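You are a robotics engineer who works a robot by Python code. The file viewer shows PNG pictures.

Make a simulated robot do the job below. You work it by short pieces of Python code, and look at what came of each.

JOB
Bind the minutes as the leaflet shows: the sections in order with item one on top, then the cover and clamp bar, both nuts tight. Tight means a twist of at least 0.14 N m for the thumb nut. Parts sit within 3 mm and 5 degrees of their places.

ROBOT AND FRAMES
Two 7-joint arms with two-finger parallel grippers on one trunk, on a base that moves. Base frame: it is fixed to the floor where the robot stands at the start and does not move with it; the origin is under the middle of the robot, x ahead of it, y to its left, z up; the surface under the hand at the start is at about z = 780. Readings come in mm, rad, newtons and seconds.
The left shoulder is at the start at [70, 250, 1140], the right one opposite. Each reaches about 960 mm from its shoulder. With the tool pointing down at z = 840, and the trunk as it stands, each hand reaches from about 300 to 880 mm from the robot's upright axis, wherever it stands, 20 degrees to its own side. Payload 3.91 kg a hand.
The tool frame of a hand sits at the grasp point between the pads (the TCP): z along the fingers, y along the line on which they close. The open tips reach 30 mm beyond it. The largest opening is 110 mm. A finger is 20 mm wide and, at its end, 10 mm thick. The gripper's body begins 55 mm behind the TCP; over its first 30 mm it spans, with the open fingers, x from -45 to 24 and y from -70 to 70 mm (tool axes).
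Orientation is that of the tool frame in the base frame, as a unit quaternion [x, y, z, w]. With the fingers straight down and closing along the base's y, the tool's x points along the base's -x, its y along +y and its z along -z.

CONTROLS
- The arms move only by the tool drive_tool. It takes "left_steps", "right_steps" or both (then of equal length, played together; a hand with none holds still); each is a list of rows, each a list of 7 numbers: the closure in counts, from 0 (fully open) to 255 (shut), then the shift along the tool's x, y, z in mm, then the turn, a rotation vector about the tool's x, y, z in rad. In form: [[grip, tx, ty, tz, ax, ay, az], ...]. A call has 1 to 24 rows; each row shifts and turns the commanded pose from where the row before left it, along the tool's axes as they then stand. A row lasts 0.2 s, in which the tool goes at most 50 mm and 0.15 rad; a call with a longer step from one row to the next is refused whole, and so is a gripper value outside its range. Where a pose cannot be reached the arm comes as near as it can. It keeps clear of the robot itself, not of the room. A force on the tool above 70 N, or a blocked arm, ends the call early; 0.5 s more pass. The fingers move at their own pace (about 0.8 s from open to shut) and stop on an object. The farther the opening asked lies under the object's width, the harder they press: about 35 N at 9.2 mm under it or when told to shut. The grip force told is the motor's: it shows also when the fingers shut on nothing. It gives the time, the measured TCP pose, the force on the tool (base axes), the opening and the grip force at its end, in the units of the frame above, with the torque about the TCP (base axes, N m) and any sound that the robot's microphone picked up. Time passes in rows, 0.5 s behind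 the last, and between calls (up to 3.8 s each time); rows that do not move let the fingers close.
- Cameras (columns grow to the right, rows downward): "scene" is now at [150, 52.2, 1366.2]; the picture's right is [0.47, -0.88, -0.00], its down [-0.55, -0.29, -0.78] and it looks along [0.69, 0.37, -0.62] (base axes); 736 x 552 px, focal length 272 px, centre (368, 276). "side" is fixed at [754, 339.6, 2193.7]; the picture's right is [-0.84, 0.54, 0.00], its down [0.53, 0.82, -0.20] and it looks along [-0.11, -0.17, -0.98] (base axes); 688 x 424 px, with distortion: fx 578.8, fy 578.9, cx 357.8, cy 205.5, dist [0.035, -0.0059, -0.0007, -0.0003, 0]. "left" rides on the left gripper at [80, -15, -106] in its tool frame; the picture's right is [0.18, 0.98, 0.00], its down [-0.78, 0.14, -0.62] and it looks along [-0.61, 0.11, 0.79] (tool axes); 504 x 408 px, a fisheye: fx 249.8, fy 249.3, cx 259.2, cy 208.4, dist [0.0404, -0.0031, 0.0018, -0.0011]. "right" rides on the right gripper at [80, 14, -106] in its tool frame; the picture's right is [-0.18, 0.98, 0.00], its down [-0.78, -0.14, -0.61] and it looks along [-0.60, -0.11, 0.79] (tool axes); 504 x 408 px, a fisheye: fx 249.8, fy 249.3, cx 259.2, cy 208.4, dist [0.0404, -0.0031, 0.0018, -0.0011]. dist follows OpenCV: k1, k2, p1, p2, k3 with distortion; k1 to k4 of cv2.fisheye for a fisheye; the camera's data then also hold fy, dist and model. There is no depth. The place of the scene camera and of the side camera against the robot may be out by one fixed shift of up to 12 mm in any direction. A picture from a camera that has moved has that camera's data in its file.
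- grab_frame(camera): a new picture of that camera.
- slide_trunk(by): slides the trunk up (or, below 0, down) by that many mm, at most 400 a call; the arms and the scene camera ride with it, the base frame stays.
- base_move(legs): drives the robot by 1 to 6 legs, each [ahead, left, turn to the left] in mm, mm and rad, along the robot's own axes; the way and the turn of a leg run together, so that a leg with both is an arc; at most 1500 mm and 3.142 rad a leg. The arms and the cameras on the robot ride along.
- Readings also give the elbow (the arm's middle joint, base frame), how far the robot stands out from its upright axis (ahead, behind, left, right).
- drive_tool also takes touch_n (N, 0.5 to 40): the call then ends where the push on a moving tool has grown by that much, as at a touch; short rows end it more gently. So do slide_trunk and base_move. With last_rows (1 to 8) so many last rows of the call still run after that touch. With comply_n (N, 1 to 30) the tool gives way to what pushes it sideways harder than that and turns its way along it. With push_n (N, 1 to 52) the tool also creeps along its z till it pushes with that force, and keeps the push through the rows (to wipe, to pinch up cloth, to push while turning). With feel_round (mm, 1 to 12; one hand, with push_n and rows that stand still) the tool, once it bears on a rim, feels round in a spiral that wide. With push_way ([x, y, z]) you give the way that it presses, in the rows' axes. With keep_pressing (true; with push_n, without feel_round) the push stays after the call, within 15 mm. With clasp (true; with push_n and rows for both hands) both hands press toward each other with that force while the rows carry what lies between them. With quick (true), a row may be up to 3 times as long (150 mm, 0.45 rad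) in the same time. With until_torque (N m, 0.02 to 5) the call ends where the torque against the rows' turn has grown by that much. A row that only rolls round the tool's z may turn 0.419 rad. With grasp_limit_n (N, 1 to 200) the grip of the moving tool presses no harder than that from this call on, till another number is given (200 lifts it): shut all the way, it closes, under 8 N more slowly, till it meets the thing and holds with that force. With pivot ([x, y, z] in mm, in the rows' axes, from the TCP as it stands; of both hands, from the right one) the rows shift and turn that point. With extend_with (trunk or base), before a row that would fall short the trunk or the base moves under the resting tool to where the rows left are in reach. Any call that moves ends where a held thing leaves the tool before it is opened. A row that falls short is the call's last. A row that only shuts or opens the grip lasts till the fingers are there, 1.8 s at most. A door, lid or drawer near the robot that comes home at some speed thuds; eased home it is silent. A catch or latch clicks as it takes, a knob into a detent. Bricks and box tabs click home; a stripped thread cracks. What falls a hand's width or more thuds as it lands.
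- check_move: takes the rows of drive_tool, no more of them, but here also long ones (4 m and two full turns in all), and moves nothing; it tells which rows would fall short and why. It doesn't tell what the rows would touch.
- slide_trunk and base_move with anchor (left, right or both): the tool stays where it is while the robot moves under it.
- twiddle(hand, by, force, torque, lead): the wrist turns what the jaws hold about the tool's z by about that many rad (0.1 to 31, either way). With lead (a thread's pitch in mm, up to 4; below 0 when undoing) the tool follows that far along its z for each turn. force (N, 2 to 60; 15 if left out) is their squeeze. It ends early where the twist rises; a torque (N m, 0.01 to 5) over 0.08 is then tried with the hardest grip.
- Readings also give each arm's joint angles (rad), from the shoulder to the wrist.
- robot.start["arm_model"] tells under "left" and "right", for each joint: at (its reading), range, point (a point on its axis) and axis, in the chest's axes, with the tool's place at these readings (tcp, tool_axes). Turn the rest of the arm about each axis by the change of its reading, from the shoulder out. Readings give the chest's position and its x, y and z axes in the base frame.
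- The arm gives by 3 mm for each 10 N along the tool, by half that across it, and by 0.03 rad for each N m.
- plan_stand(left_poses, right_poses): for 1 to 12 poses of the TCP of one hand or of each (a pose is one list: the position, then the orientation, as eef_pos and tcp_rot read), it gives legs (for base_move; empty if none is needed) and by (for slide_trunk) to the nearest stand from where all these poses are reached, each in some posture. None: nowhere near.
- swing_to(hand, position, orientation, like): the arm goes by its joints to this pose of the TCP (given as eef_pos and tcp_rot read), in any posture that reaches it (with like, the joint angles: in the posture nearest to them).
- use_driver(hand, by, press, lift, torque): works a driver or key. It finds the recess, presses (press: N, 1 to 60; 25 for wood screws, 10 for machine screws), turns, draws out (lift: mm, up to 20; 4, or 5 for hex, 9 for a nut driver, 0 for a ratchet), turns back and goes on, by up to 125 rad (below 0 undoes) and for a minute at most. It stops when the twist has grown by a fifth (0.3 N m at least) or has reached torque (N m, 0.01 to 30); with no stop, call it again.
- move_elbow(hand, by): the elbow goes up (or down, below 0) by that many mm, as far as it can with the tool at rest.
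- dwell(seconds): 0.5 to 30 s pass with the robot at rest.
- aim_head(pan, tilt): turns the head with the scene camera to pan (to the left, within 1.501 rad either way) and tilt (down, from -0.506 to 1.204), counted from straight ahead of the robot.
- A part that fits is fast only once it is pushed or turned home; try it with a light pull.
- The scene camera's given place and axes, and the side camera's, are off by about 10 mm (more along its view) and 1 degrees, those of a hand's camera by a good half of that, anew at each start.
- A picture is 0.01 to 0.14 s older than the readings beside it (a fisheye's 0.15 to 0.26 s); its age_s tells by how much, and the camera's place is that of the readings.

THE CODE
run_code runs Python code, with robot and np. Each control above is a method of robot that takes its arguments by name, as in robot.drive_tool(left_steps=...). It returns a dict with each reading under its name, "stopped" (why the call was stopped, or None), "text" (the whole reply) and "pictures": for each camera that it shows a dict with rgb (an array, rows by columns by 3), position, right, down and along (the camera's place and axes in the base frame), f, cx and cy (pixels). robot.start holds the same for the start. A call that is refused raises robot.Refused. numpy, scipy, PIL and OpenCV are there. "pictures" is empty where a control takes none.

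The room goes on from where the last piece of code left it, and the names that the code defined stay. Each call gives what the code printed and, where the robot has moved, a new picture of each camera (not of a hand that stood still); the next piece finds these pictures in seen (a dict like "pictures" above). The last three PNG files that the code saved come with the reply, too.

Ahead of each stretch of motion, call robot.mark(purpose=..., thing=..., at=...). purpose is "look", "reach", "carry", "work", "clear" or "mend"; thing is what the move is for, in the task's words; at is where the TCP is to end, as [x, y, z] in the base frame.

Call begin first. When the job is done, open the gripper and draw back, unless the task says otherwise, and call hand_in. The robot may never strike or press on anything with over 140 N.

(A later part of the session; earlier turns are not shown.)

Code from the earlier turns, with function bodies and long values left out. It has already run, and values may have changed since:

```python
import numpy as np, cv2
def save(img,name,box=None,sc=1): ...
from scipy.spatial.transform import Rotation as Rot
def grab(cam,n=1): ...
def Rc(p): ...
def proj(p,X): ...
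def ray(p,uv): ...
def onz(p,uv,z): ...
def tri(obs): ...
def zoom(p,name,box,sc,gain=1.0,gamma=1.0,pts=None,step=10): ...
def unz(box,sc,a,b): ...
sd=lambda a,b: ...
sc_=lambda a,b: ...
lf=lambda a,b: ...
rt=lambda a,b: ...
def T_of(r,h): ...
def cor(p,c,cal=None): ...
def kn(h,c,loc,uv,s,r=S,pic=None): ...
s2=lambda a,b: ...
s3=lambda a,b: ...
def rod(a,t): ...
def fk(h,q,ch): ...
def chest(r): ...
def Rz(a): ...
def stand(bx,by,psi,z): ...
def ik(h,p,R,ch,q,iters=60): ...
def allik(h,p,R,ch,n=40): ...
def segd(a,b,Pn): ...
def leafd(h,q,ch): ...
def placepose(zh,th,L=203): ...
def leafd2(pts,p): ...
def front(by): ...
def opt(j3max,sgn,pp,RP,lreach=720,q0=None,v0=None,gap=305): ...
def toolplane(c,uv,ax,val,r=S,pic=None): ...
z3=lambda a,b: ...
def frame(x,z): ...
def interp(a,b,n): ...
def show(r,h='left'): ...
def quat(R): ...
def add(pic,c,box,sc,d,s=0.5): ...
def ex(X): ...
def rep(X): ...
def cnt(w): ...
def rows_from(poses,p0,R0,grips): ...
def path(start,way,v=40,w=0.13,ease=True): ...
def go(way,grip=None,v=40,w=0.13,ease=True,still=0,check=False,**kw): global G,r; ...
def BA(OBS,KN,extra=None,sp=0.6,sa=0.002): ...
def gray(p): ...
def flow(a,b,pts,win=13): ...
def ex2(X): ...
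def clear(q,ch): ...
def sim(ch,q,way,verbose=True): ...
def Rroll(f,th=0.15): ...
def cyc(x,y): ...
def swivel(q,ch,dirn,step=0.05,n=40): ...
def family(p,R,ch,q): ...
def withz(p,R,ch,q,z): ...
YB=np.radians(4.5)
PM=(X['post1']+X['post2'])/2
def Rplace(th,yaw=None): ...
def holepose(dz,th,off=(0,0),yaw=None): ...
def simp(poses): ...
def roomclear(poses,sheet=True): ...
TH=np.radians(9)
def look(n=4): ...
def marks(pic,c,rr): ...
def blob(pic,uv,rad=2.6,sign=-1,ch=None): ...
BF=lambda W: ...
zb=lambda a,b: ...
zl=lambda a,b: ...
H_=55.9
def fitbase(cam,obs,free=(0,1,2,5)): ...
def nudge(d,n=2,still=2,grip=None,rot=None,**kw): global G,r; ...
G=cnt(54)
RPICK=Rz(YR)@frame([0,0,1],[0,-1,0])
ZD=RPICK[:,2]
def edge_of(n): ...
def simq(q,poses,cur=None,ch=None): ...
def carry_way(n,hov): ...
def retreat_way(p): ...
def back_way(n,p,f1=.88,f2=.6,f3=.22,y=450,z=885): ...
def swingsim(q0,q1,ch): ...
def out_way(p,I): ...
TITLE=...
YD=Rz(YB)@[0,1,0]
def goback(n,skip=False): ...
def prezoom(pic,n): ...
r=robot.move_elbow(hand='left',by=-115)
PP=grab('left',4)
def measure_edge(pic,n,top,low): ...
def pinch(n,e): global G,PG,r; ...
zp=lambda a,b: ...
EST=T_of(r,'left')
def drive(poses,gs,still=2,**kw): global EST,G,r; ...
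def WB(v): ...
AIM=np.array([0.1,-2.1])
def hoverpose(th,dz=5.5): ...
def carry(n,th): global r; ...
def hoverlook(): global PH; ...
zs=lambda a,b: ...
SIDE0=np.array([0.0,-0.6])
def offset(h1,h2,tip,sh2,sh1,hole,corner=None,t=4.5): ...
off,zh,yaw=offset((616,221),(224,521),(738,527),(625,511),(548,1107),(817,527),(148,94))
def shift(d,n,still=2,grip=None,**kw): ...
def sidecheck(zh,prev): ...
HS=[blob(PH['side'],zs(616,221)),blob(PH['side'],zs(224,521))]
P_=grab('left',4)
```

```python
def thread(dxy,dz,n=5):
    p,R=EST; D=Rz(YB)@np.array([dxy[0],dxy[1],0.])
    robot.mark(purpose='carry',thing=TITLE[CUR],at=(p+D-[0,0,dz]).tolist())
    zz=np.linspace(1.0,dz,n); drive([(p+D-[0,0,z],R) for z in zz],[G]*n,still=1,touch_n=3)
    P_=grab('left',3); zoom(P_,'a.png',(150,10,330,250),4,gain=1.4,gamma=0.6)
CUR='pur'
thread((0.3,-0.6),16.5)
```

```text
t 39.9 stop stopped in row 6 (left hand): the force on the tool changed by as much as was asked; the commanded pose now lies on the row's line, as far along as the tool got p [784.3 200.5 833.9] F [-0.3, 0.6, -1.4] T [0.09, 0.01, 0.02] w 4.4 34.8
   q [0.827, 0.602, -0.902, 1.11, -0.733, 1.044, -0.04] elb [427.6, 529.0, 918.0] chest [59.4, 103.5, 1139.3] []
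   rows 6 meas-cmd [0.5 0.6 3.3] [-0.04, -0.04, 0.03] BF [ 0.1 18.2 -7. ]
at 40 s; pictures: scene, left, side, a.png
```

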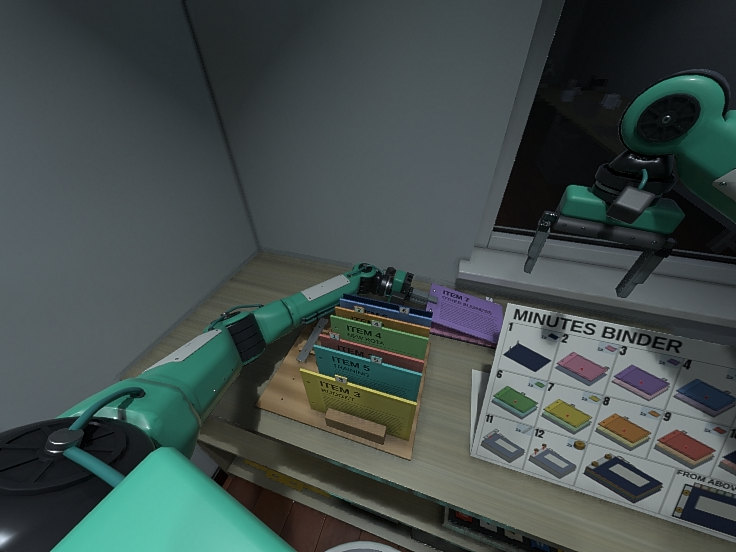

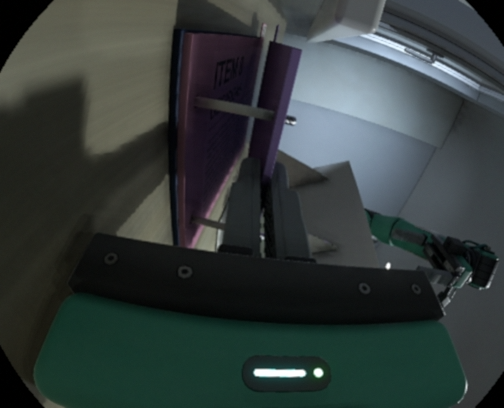

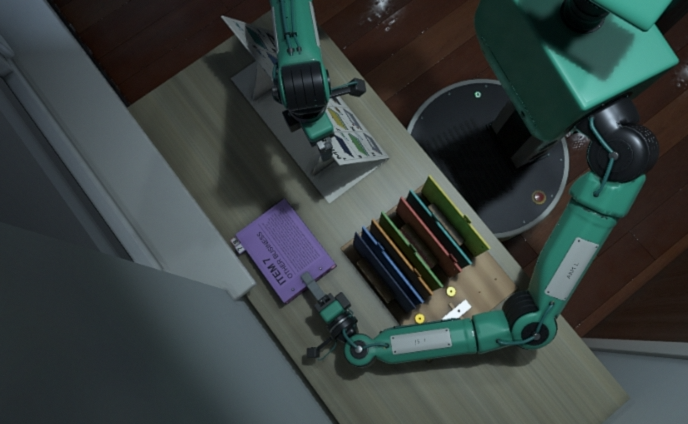

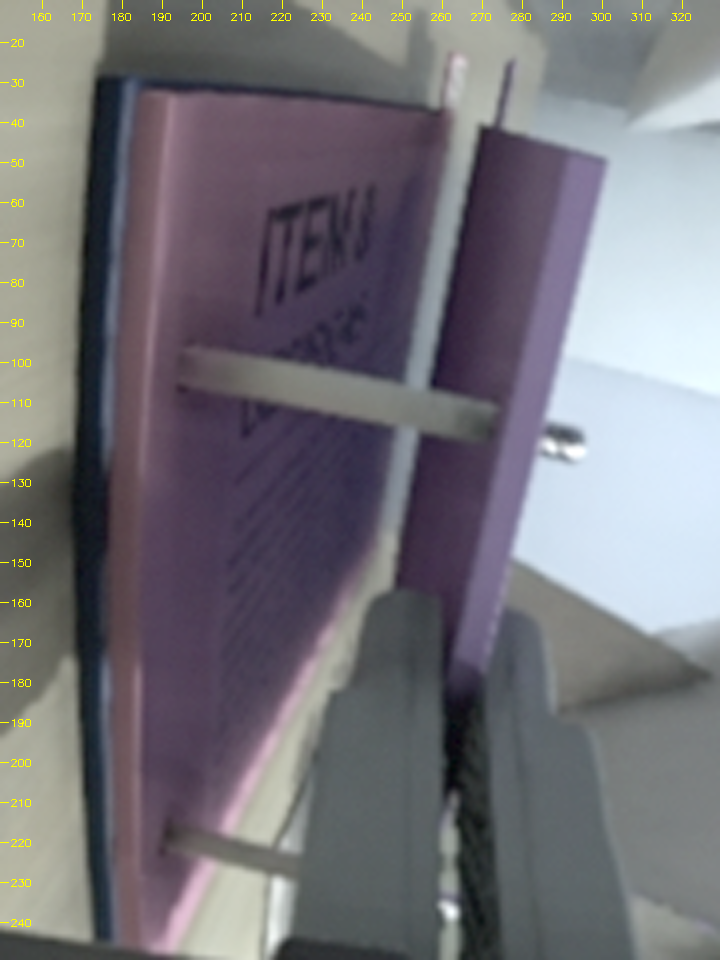

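```python
so=sidecheck(-8.5,HS)
SIDE0=np.array([0.0,-1.1])
p,R=EST; D=Rz(YB)@np.array([0,-1.3,0.])
drive([(p+D,R),(p+D-[0,0,1.8],R),(p+D-[0,0,3.5],R)],[G]*3,still=1,touch_n=3)
P_=grab('left',3); zoom(P_,'a.png',(150,10,330,250),4,gain=1.4,gamma=0.6)
so=sidecheck(-12,HS)
```

```text
flow [[1.93, 2.52], [2.16, 2.4], [1.92, 2.42], [1.85, 2.5]] side offset [0.7 1.1]
t 41.3 stop stopped in row 4 (left hand): the force on the tool changed by as much as was asked; the commanded pose now lies on the row's line, as far along as the tool got p [786.5 199.8 829.4] F [-0.8, 1.0, -1.2] T [0.12, -0.02, 0.03] w 4.4 35.2
   q [0.826, 0.595, -0.902, 1.1, -0.733, 1.047, -0.047] elb [427.5, 525.5, 918.2] chest [59.3, 103.7, 1139.3] []
   rows 4 meas-cmd [ 2.1  0.6 -1. ] [-0.0, 0.01, -0.16] BF [  2.3  17.4 -11.5]
   flow [[1.79, 2.44], [2.03, 2.28], [1.74, 2.38], [1.71, 2.47]] side offset [1.  0.9]
at 41 s; pictures: scene, left, side, a.png
```

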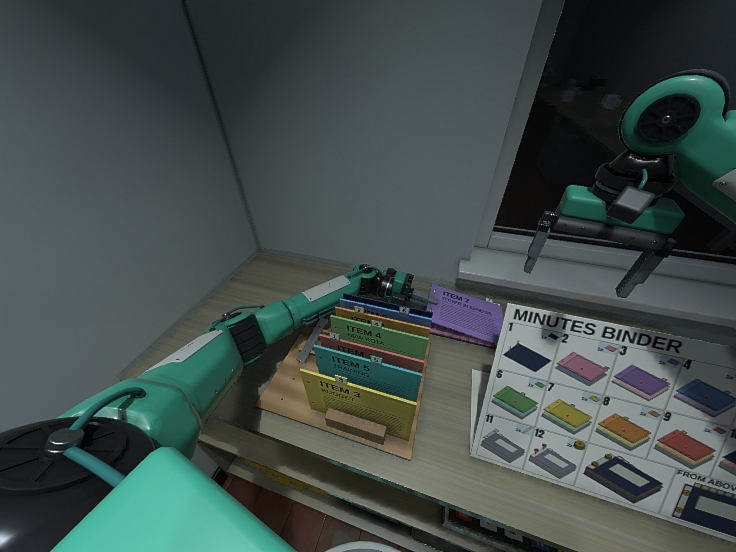

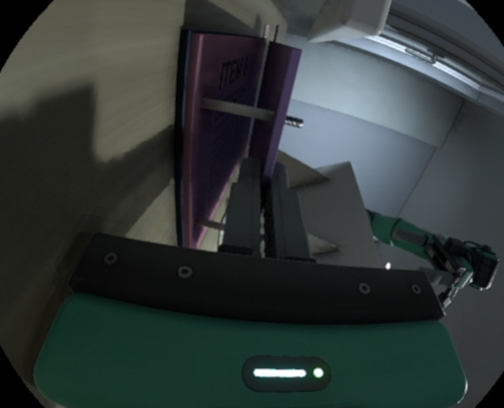

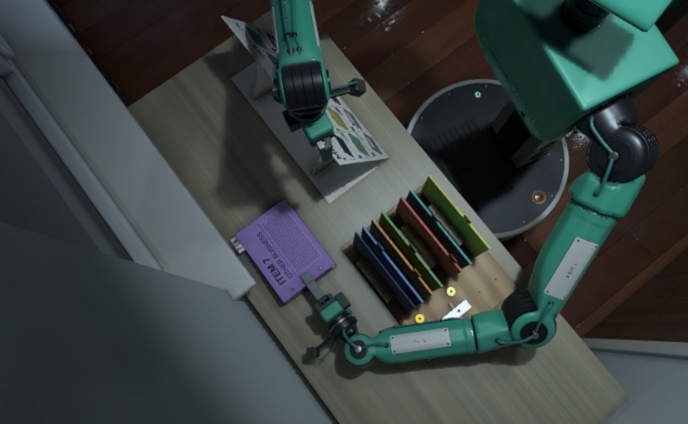

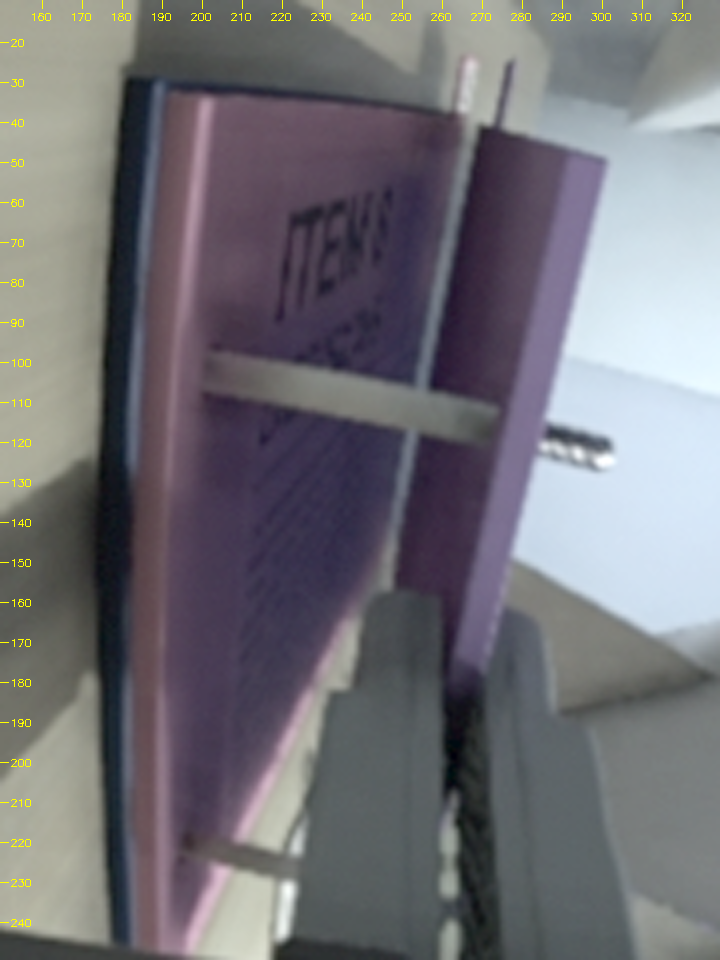

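```python
def release(k,t=4.7,gap=3.0):
    global PR
    p,R=EST; th=np.arcsin(-R[2,2]); zT=min(BF(p)[2],BF(T_of(r,'left')[0])[2]); s=-56.8+t*k
    w=2*((zT-30*np.sin(th)-s-gap)/np.cos(th)-10); w=float(np.clip(w,10,54)); print('open to',round(w,1))
    robot.mark(purpose='clear',thing=TITLE[CUR],at=(p+YD*45).tolist())
    ps=[(p,R)]*(3 if w>20 else 2); gs=([cnt(13)] if w>20 else [])+[cnt(w)]*2
    p2=path(EST,[(p+YD*45+[0,0,2],R)],v=22)
    drive(ps+p2,gs+[cnt(w)]*len(p2),still=1)
    PR=look(3)
    zoom(PR['left'],'a.png',(150,10,380,250),4,gain=1.3,gamma=0.6)
    zoom(PR['side'],'b.png',(225,190,345,312),7,gamma=0.8)
release(1)
```

```text
open to 46.4
t 43.8 stop None p [782.7 243.6 833.3] F [0.4, 0.4, -0.6] T [0.0, -0.03, -0.03] w 46.1 0.1
   q [0.81, 0.656, -0.878, 1.098, -0.705, 1.11, -0.065] elb [420.1, 547.8, 925.1] chest [59.3, 103.7, 1139.3] []
   rows 8 meas-cmd [-0.3 -1.1  1.9] [-0.0, 0.07, 0.09] BF [ 1.9 61.3 -7.6]
at 44 s; pictures: scene, left, side, a.png, b.png
```

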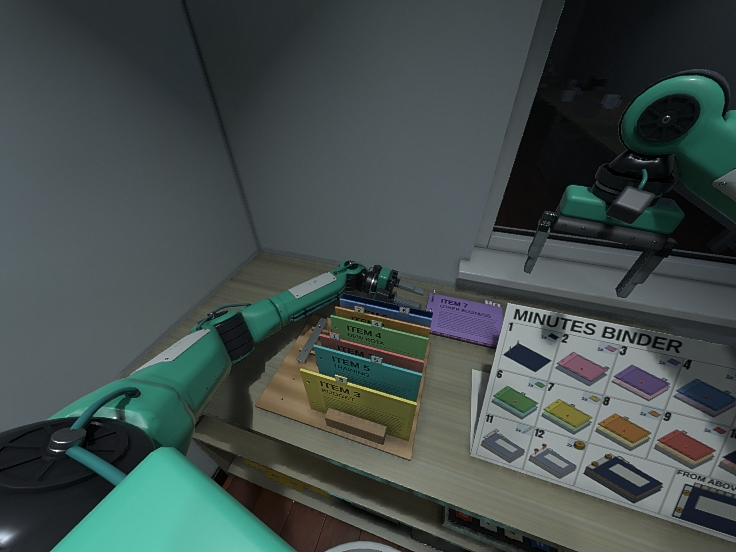

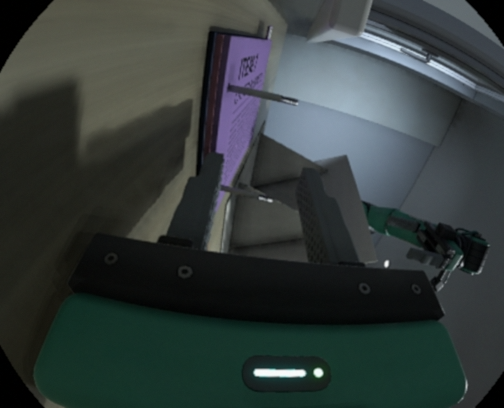

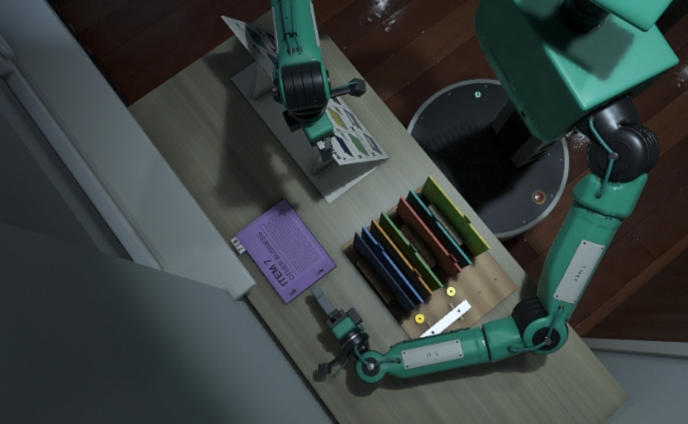

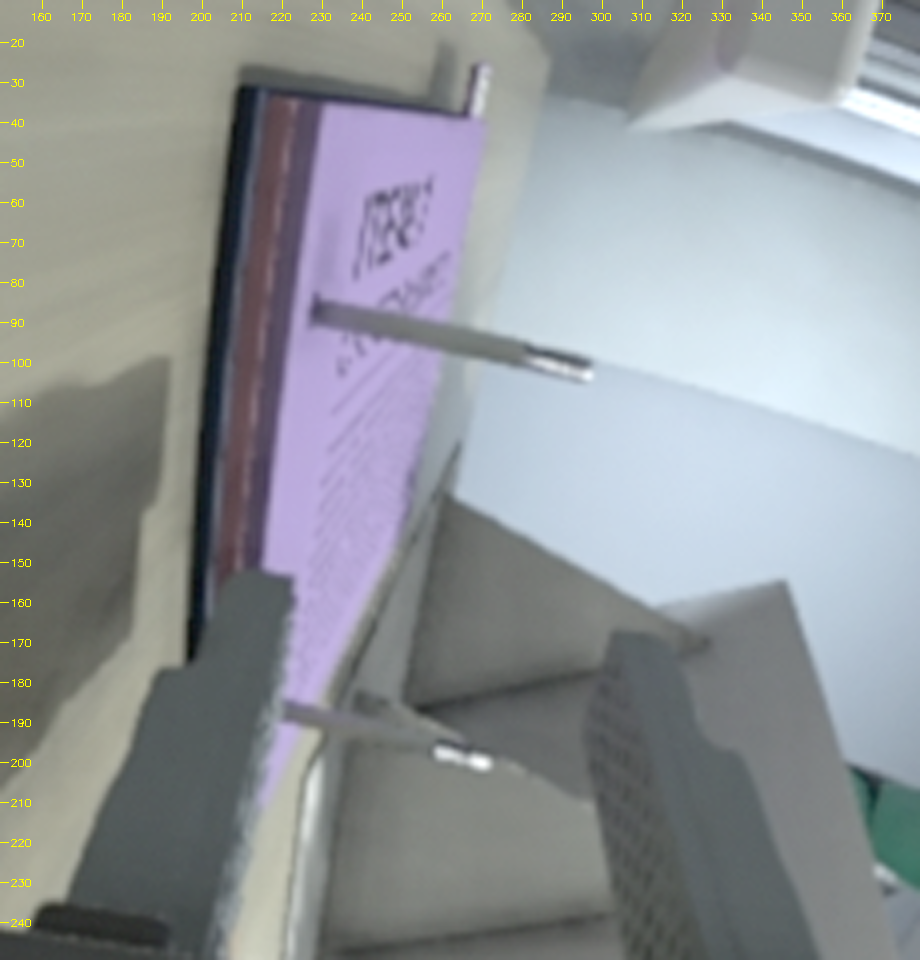

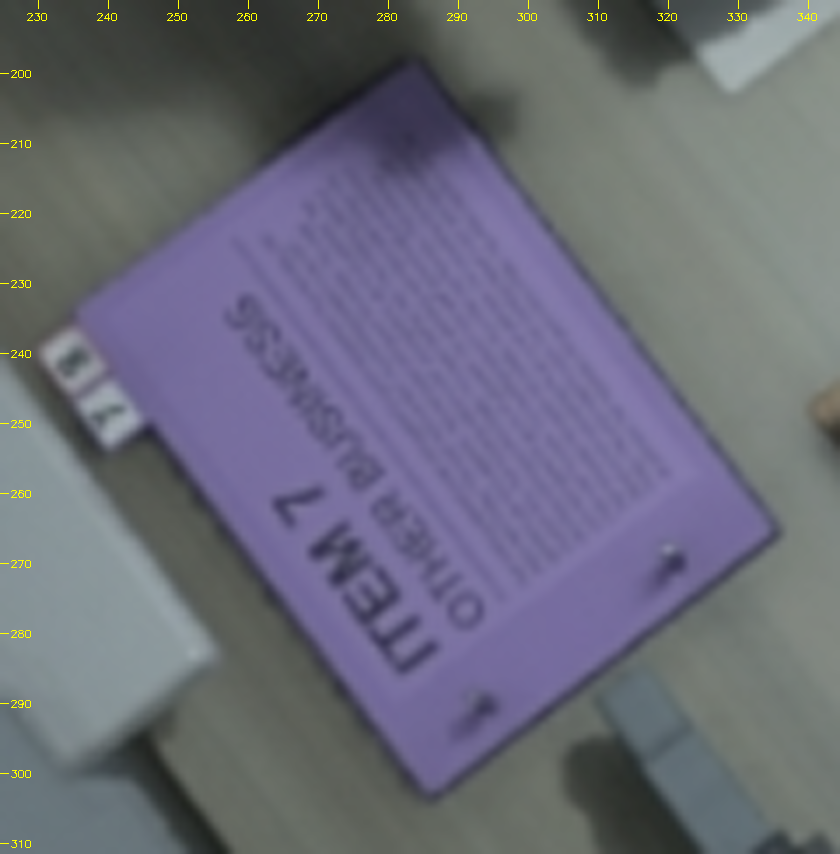

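```python
def goback(n,w=18):
    global CUR,PP
    CUR=n
    way=back_way(n,EST[0],f1=.78,f2=.48,f3=.16,y=442,z=885)[1:]
    way=[(np.array(p,float)+([1.2,0.5,0] if i>=len(way)-2 else 0),R) for i,(p,R) in enumerate(way)]
    if edge_of(n)[0]>560: way[0]=([762,335,872],Rroll(.7,TH)); way[1]=([695,440,882],Rroll(.3,TH))
    ps=path(EST,way,v=44,w=0.135); rc=roomclear(ps,False); print(len(ps),rc.min(0).round(),rc[:-3,0].min().round()); q=simp(ps)
    assert q is not None and len(ps)<=22 and rc[:,0].min()>12
    robot.mark(purpose='reach',thing=TITLE[n],at=(edge_of(n)-ZD*6).tolist())
    drive(ps,[cnt(w)]*len(ps),still=2)
    PP=grab('left',4); zoom(PP,'a.png',(220,20,340,220),6,gamma=0.6)
cl=cor(PR['left'],'left'); zz=lambda a,b:unz((150,10),4,a,b)
def postz(cam,uv,xy):
    d=ray(cam,uv); o=cam['position']; W=WB([xy[0],xy[1],0]); t=(W-o)[:2]@d[:2]/(d[:2]@d[:2]); return BF(o+t*d)
print(postz(cl,zz(316,310),(40,-1)),postz(cl,zz(593,372),(40,-1)),postz(cl,zz(524,356),(40,-1)))
goback('blu',14)
```

```text
[ 39.6  -0.9 -47. ] [39.3 -0.8 -0.1] [ 39.2  -0.8 -11.7]
13 [ 19. 302.  28.  99. 791.] 41.0
end q [0.07, 0.99, -0.21, 1.56, -0.55, 1.28, -1.7] elbow [220. 670. 918.] clear rack/table/wall [60. 41. 74.]
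t 46.8 stop None p [599.5 420.9 860.1] F [-0.8, 0.2, 0.2] T [-0.02, -0.03, 0.0] w 14.2 0.1
   q [0.066, 0.988, -0.213, 1.56, -0.55, 1.272, -1.7] elb [220.7, 669.6, 917.8] chest [58.1, 102.9, 1139.9] []
   rows 15 meas-cmd [-2.1 -0.1 -1. ] [0.01, -0.23, 0.41] BF [-166.8  252.5   19.2]
at 47 s; pictures: scene, left, side, a.png
```

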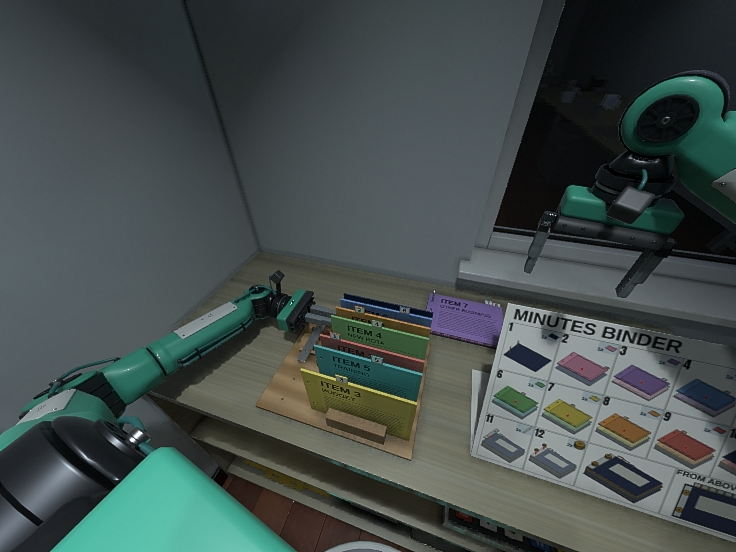

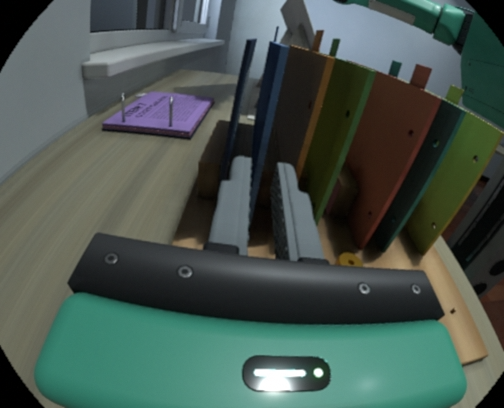

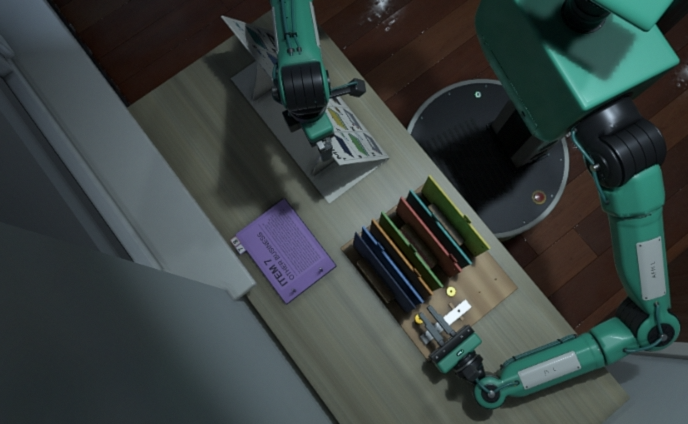

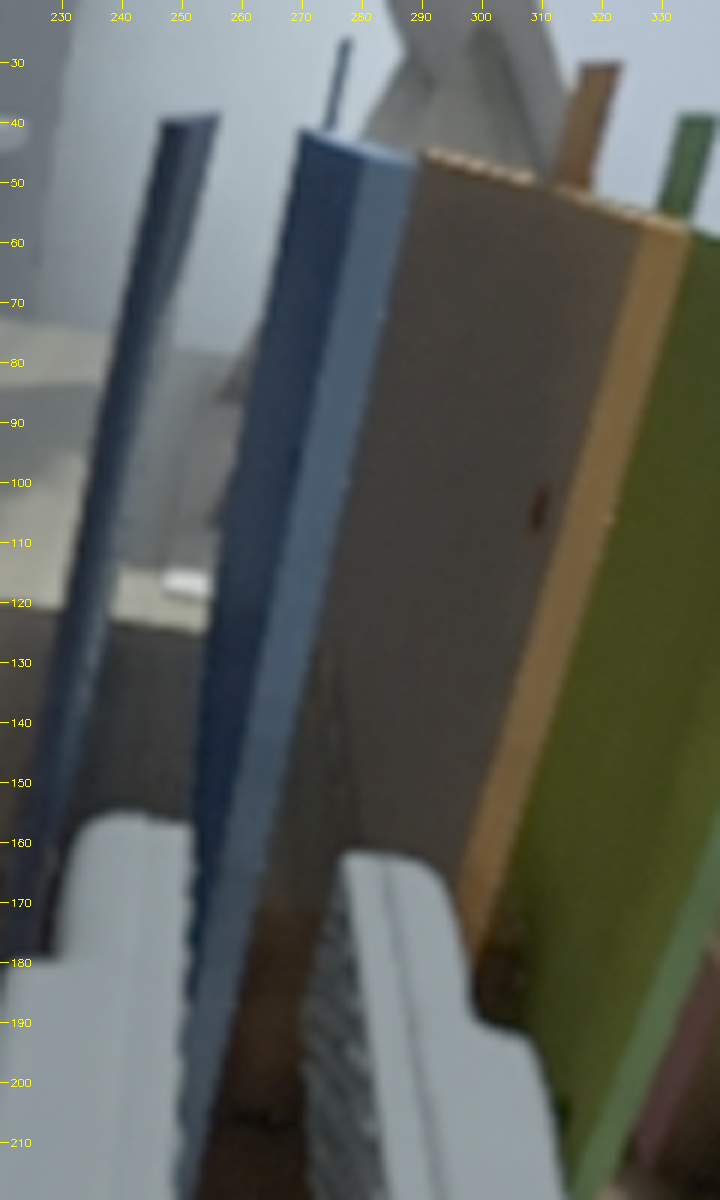

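```python
def pinch(top,low):
    global PG,EST
    e=measure_edge(PP,CUR,zp(*top),zp(*low)); p,R=T_of(r,'left')
    rel=e-p; rel=rel+ZD*((edge_of(CUR)-EST[0])@ZD-rel@ZD)
    tgt=EST[0]+rel-ZD*6; print('edge',e,'map',edge_of(CUR))
    robot.mark(purpose='reach',thing=TITLE[CUR],at=tgt.tolist())
    ps=path(EST,[(tgt-ZD*32,RPICK),(tgt,RPICK)],v=15)
    drive(ps+[ps[-1]]*2,[G]*(len(ps)+1)+[255.],still=0)
    PG=grab('left',3); zoom(PG,'c.png',(140,15,380,255),3,gamma=0.6)
    assert r['stopped'] is None and 1.0<r['left_grip_width']<6 and np.linalg.norm(r['left_force'])<8
AIM=np.array([0.6,0.0])
pinch((389,160),(181,1198))
carry('blu',np.radians(8.3)); hoverlook()
```

```text
top [74.7 -0.6 48.5] low [-52.4   1.3  48.5] mid [ 0.7  0.5 48.5]
edge [604.2 372.6 861.4] map [604.3 372.7 861.1]
t 48.5 stop None p [603.7 378.7 863.6] F [-0.1, -0.7, 2.0] T [0.05, 0.01, 0.01] w 4.0 35.1
   q [0.11, 0.946, -0.262, 1.616, -0.597, 1.196, -1.655] elb [228.1, 659.5, 906.9] chest [57.9, 102.7, 1139.9] []
   rows 6 meas-cmd [-1.2 -0.   1.6] [-0.0, 0.11, 0.06] BF [-165.9  210.1   22.7]
23 [ 25. 110.  32.  13. 804.]
end q [0.85, 0.62, -0.94, 1.13, -0.68, 1.02, -0.04] elbow [431. 534. 929.] clear rack/table/wall [25. 50. 52.]
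t 53.6 stop None p [783.2 198.  850.5] F [-0.3, -0.3, 0.0] T [0.13, 0.05, -0.03] w 4.0 34.4
   q [0.845, 0.623, -0.929, 1.148, -0.698, 1.018, -0.023] elb [428.2, 537.5, 927.0] chest [59.5, 103.1, 1141.3] []
   rows 24 meas-cmd [-1.6 -1.8  0.3] [0.06, 0.17, -0.1] BF [-1.2 15.8  9.6]
at 54 s; pictures: scene, left, side, c.png, a.png, b.png
```

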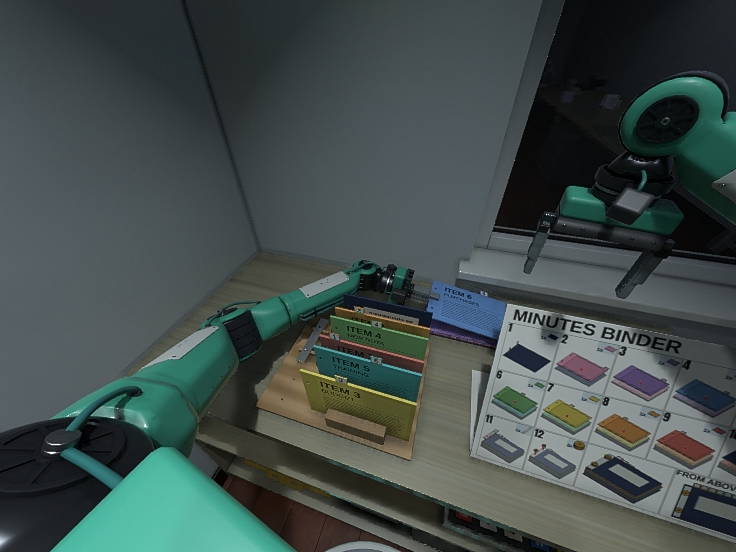

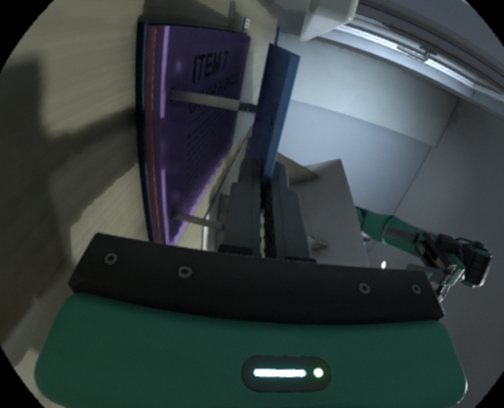

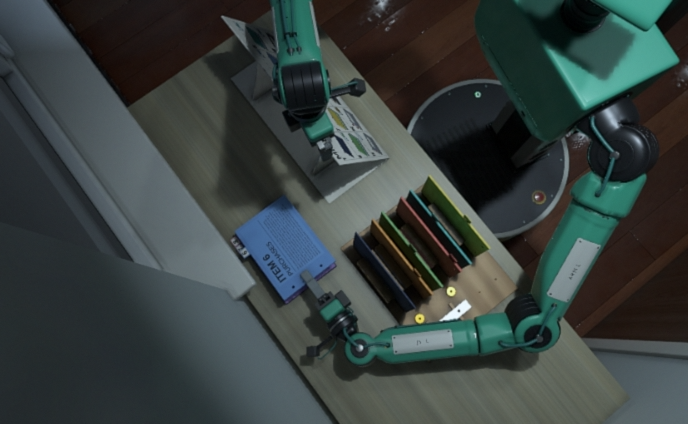

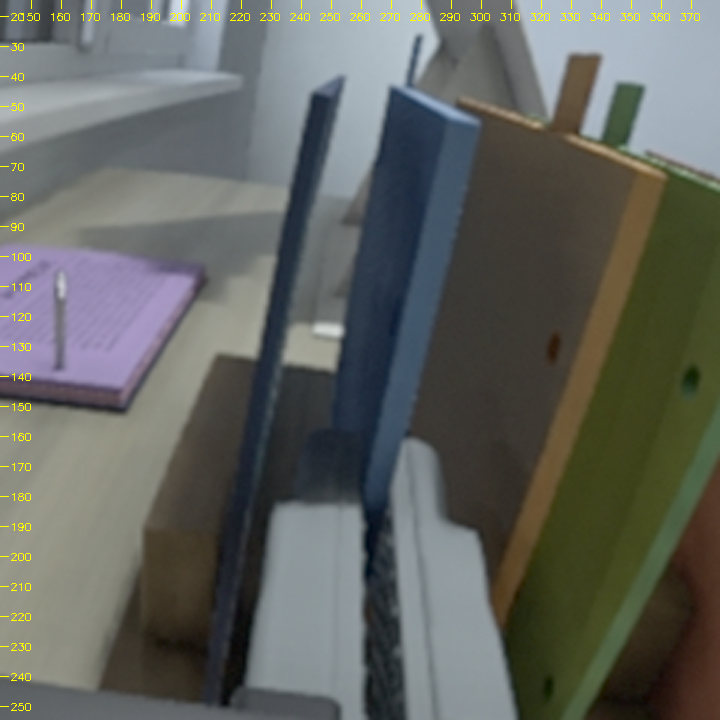

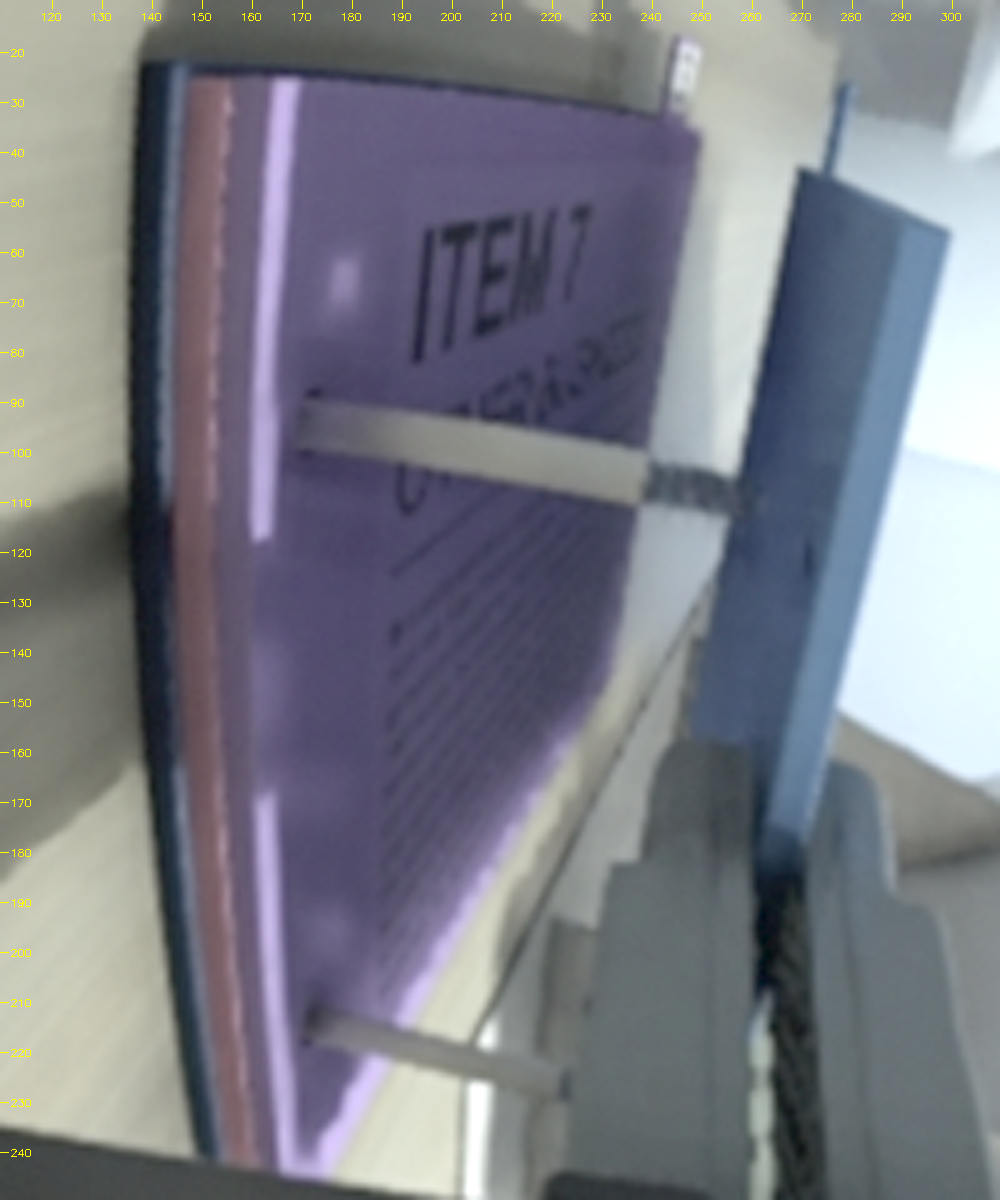

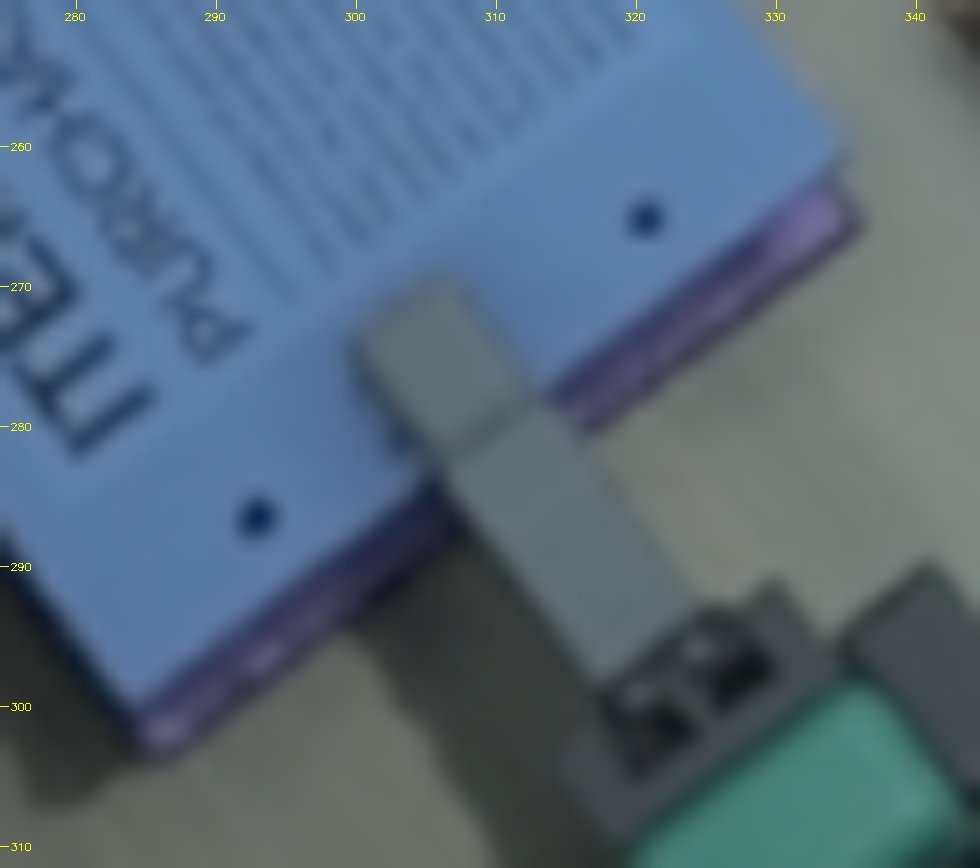

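```python
def align(h1,h2,*a,**k):
    global HS,so,off
    off,zh,yaw=offset(h1,h2,*a,**k)
    HS=[blob(PH['side'],zs(*h1)),blob(PH['side'],zs(*h2))]
    p,R=EST; D=Rz(YB)@np.array([-off[0],-off[1],min(0,5.0-zh)]); hm=p+R@[0,0,17.7]
    rot=np.radians(-yaw) if abs(yaw)>0.35 else 0
    ps=[]
    for t in(.5,1): R2=Rz(rot*t)@R; ps.append((hm+D*t-R2@[0,0,17.7],R2))
    robot.mark(purpose='carry',thing=TITLE[CUR],at=ps[-1][0].tolist())
    drive(ps,[G]*2,still=1)
    so=sidecheck(min(zh,5.0),HS)
    P_=grab('left',4); zoom(P_,'a.png',(190,60,310,250),5,gain=1.6,gamma=0.6)
align((646,218),(256,517),(752,497),(645,480),(566,1082),(808,556),(178,63))
```

```text
base by left [-0.3 -1.4 -1.3] hole mid height 9.3 | side [-3.9 -1. ] yaw 0.08 | perp left -4.18 side -3.36 | nominal grip [-0.9 -0.4]
offset [-4.3 -0.9]
t 55.0 stop None p [789.1 200.2 846. ] F [-0.1, -0.4, -1.3] T [0.1, -0.02, -0.02] w 4.0 35.0
   q [0.85, 0.609, -0.927, 1.114, -0.696, 1.035, -0.038] elb [435.4, 528.2, 927.7] chest [59.5, 103.1, 1141.3] []
   rows 3 meas-cmd [ 0.7 -0.1 -0. ] [0.04, 0.02, 0.02] BF [ 4.9 17.6  5.1]
   flow [[-1.45, 2.0], [-1.41, 2.06], [-1.43, 1.95], [-1.45, 1.99]] side offset [1.6 0.1]
at 55 s; pictures: scene, left, side, a.png
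```

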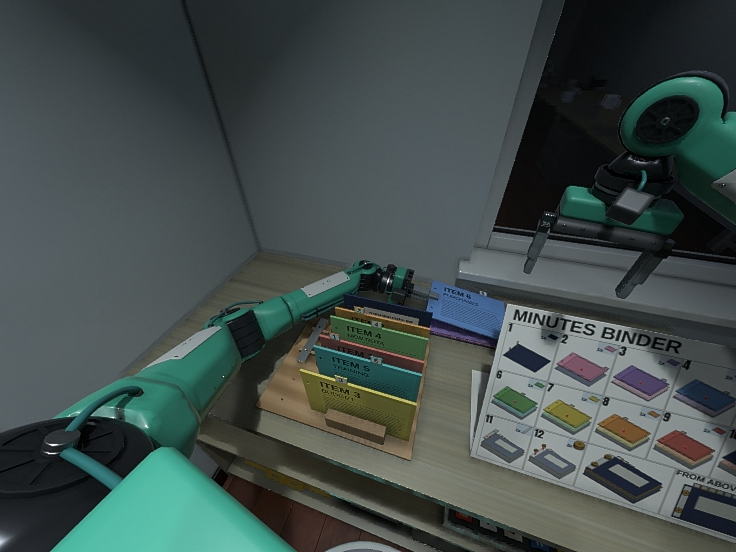

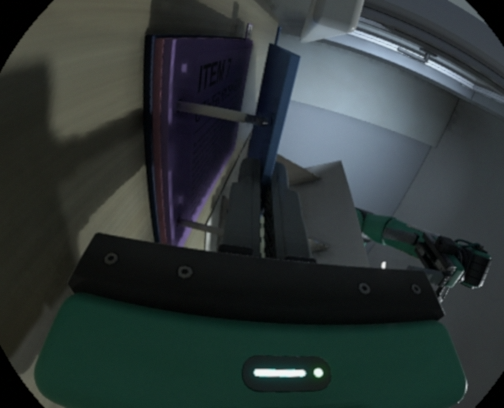

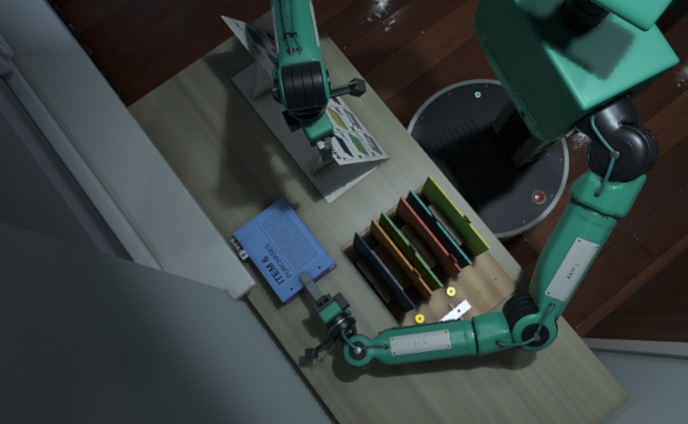

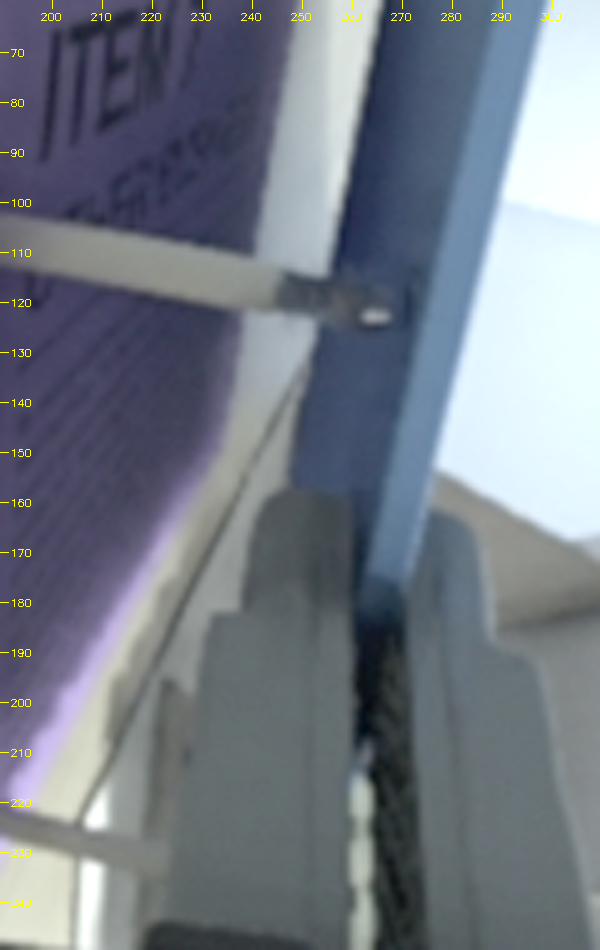

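```python
thread((-1.2,-0.4),14.5)
so=sidecheck(-9.5,HS)
```

```text
t 56.4 stop None p [787.6 199.7 830.2] F [0.8, 0.5, -1.5] T [0.15, 0.04, 0.0] w 4.0 34.7
   q [0.834, 0.597, -0.923, 1.086, -0.695, 1.047, -0.068] elb [430.2, 527.7, 924.1] chest [59.6, 103.1, 1141.3] []
   rows 6 meas-cmd [ 0.1 -0.1 -1.3] [0.02, 0.01, 0.01] BF [  3.4  17.2 -10.7]
   flow [[-0.0, 2.51], [0.09, 2.49], [-0.16, 2.44], [-0.25, 2.53]] side offset [-0.1  1.3]
at 56 s; pictures: scene, left, side, a.png
```

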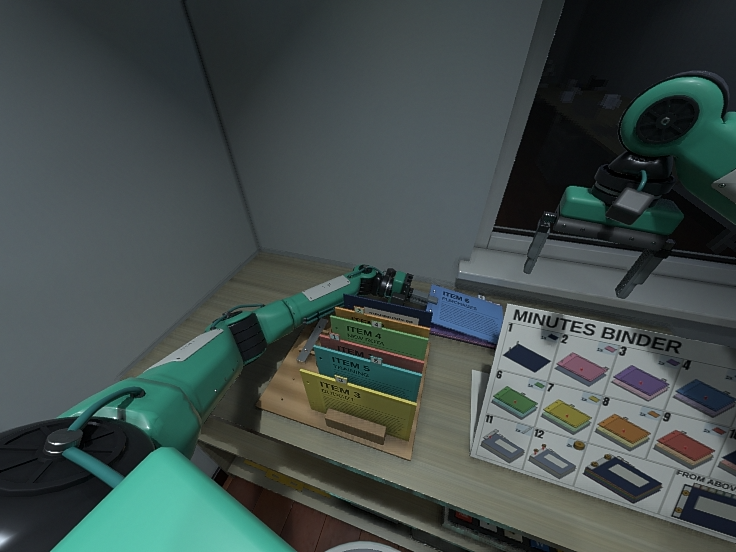

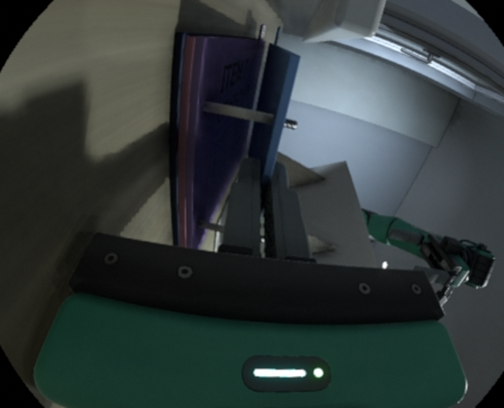

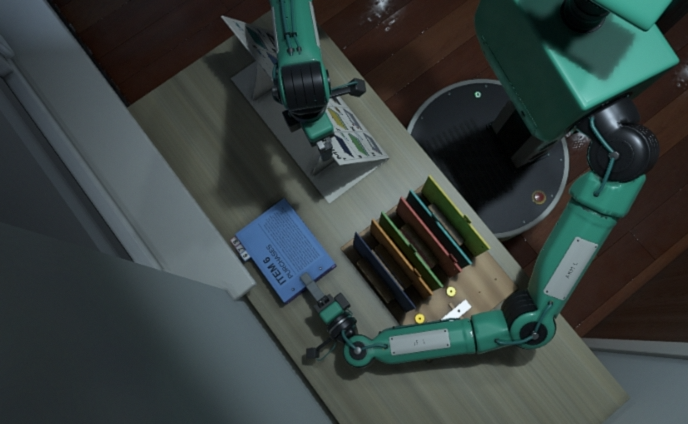

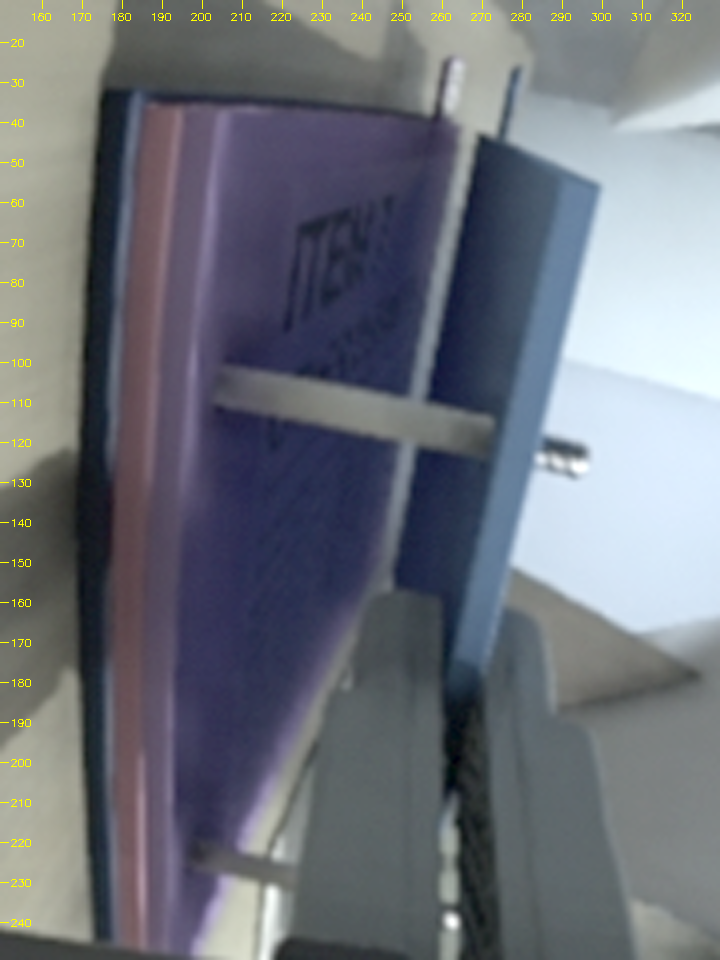

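```python
release(2,t=4.55)
```

```text
open to 39.9
t 59.3 stop None p [781.9 245.6 833.9] F [0.0, -0.1, -0.5] T [-0.03, 0.01, 0.0] w 39.2 0.1
   q [0.817, 0.658, -0.899, 1.087, -0.668, 1.107, -0.084] elb [418.9, 549.4, 927.0] chest [59.3, 103.2, 1141.3] []
   rows 8 meas-cmd [-2.1  1.   0.9] [0.0, 0.25, -0.06] BF [ 1.3 63.4 -7. ]
at 59 s; pictures: scene, left, side, a.png, b.png
```

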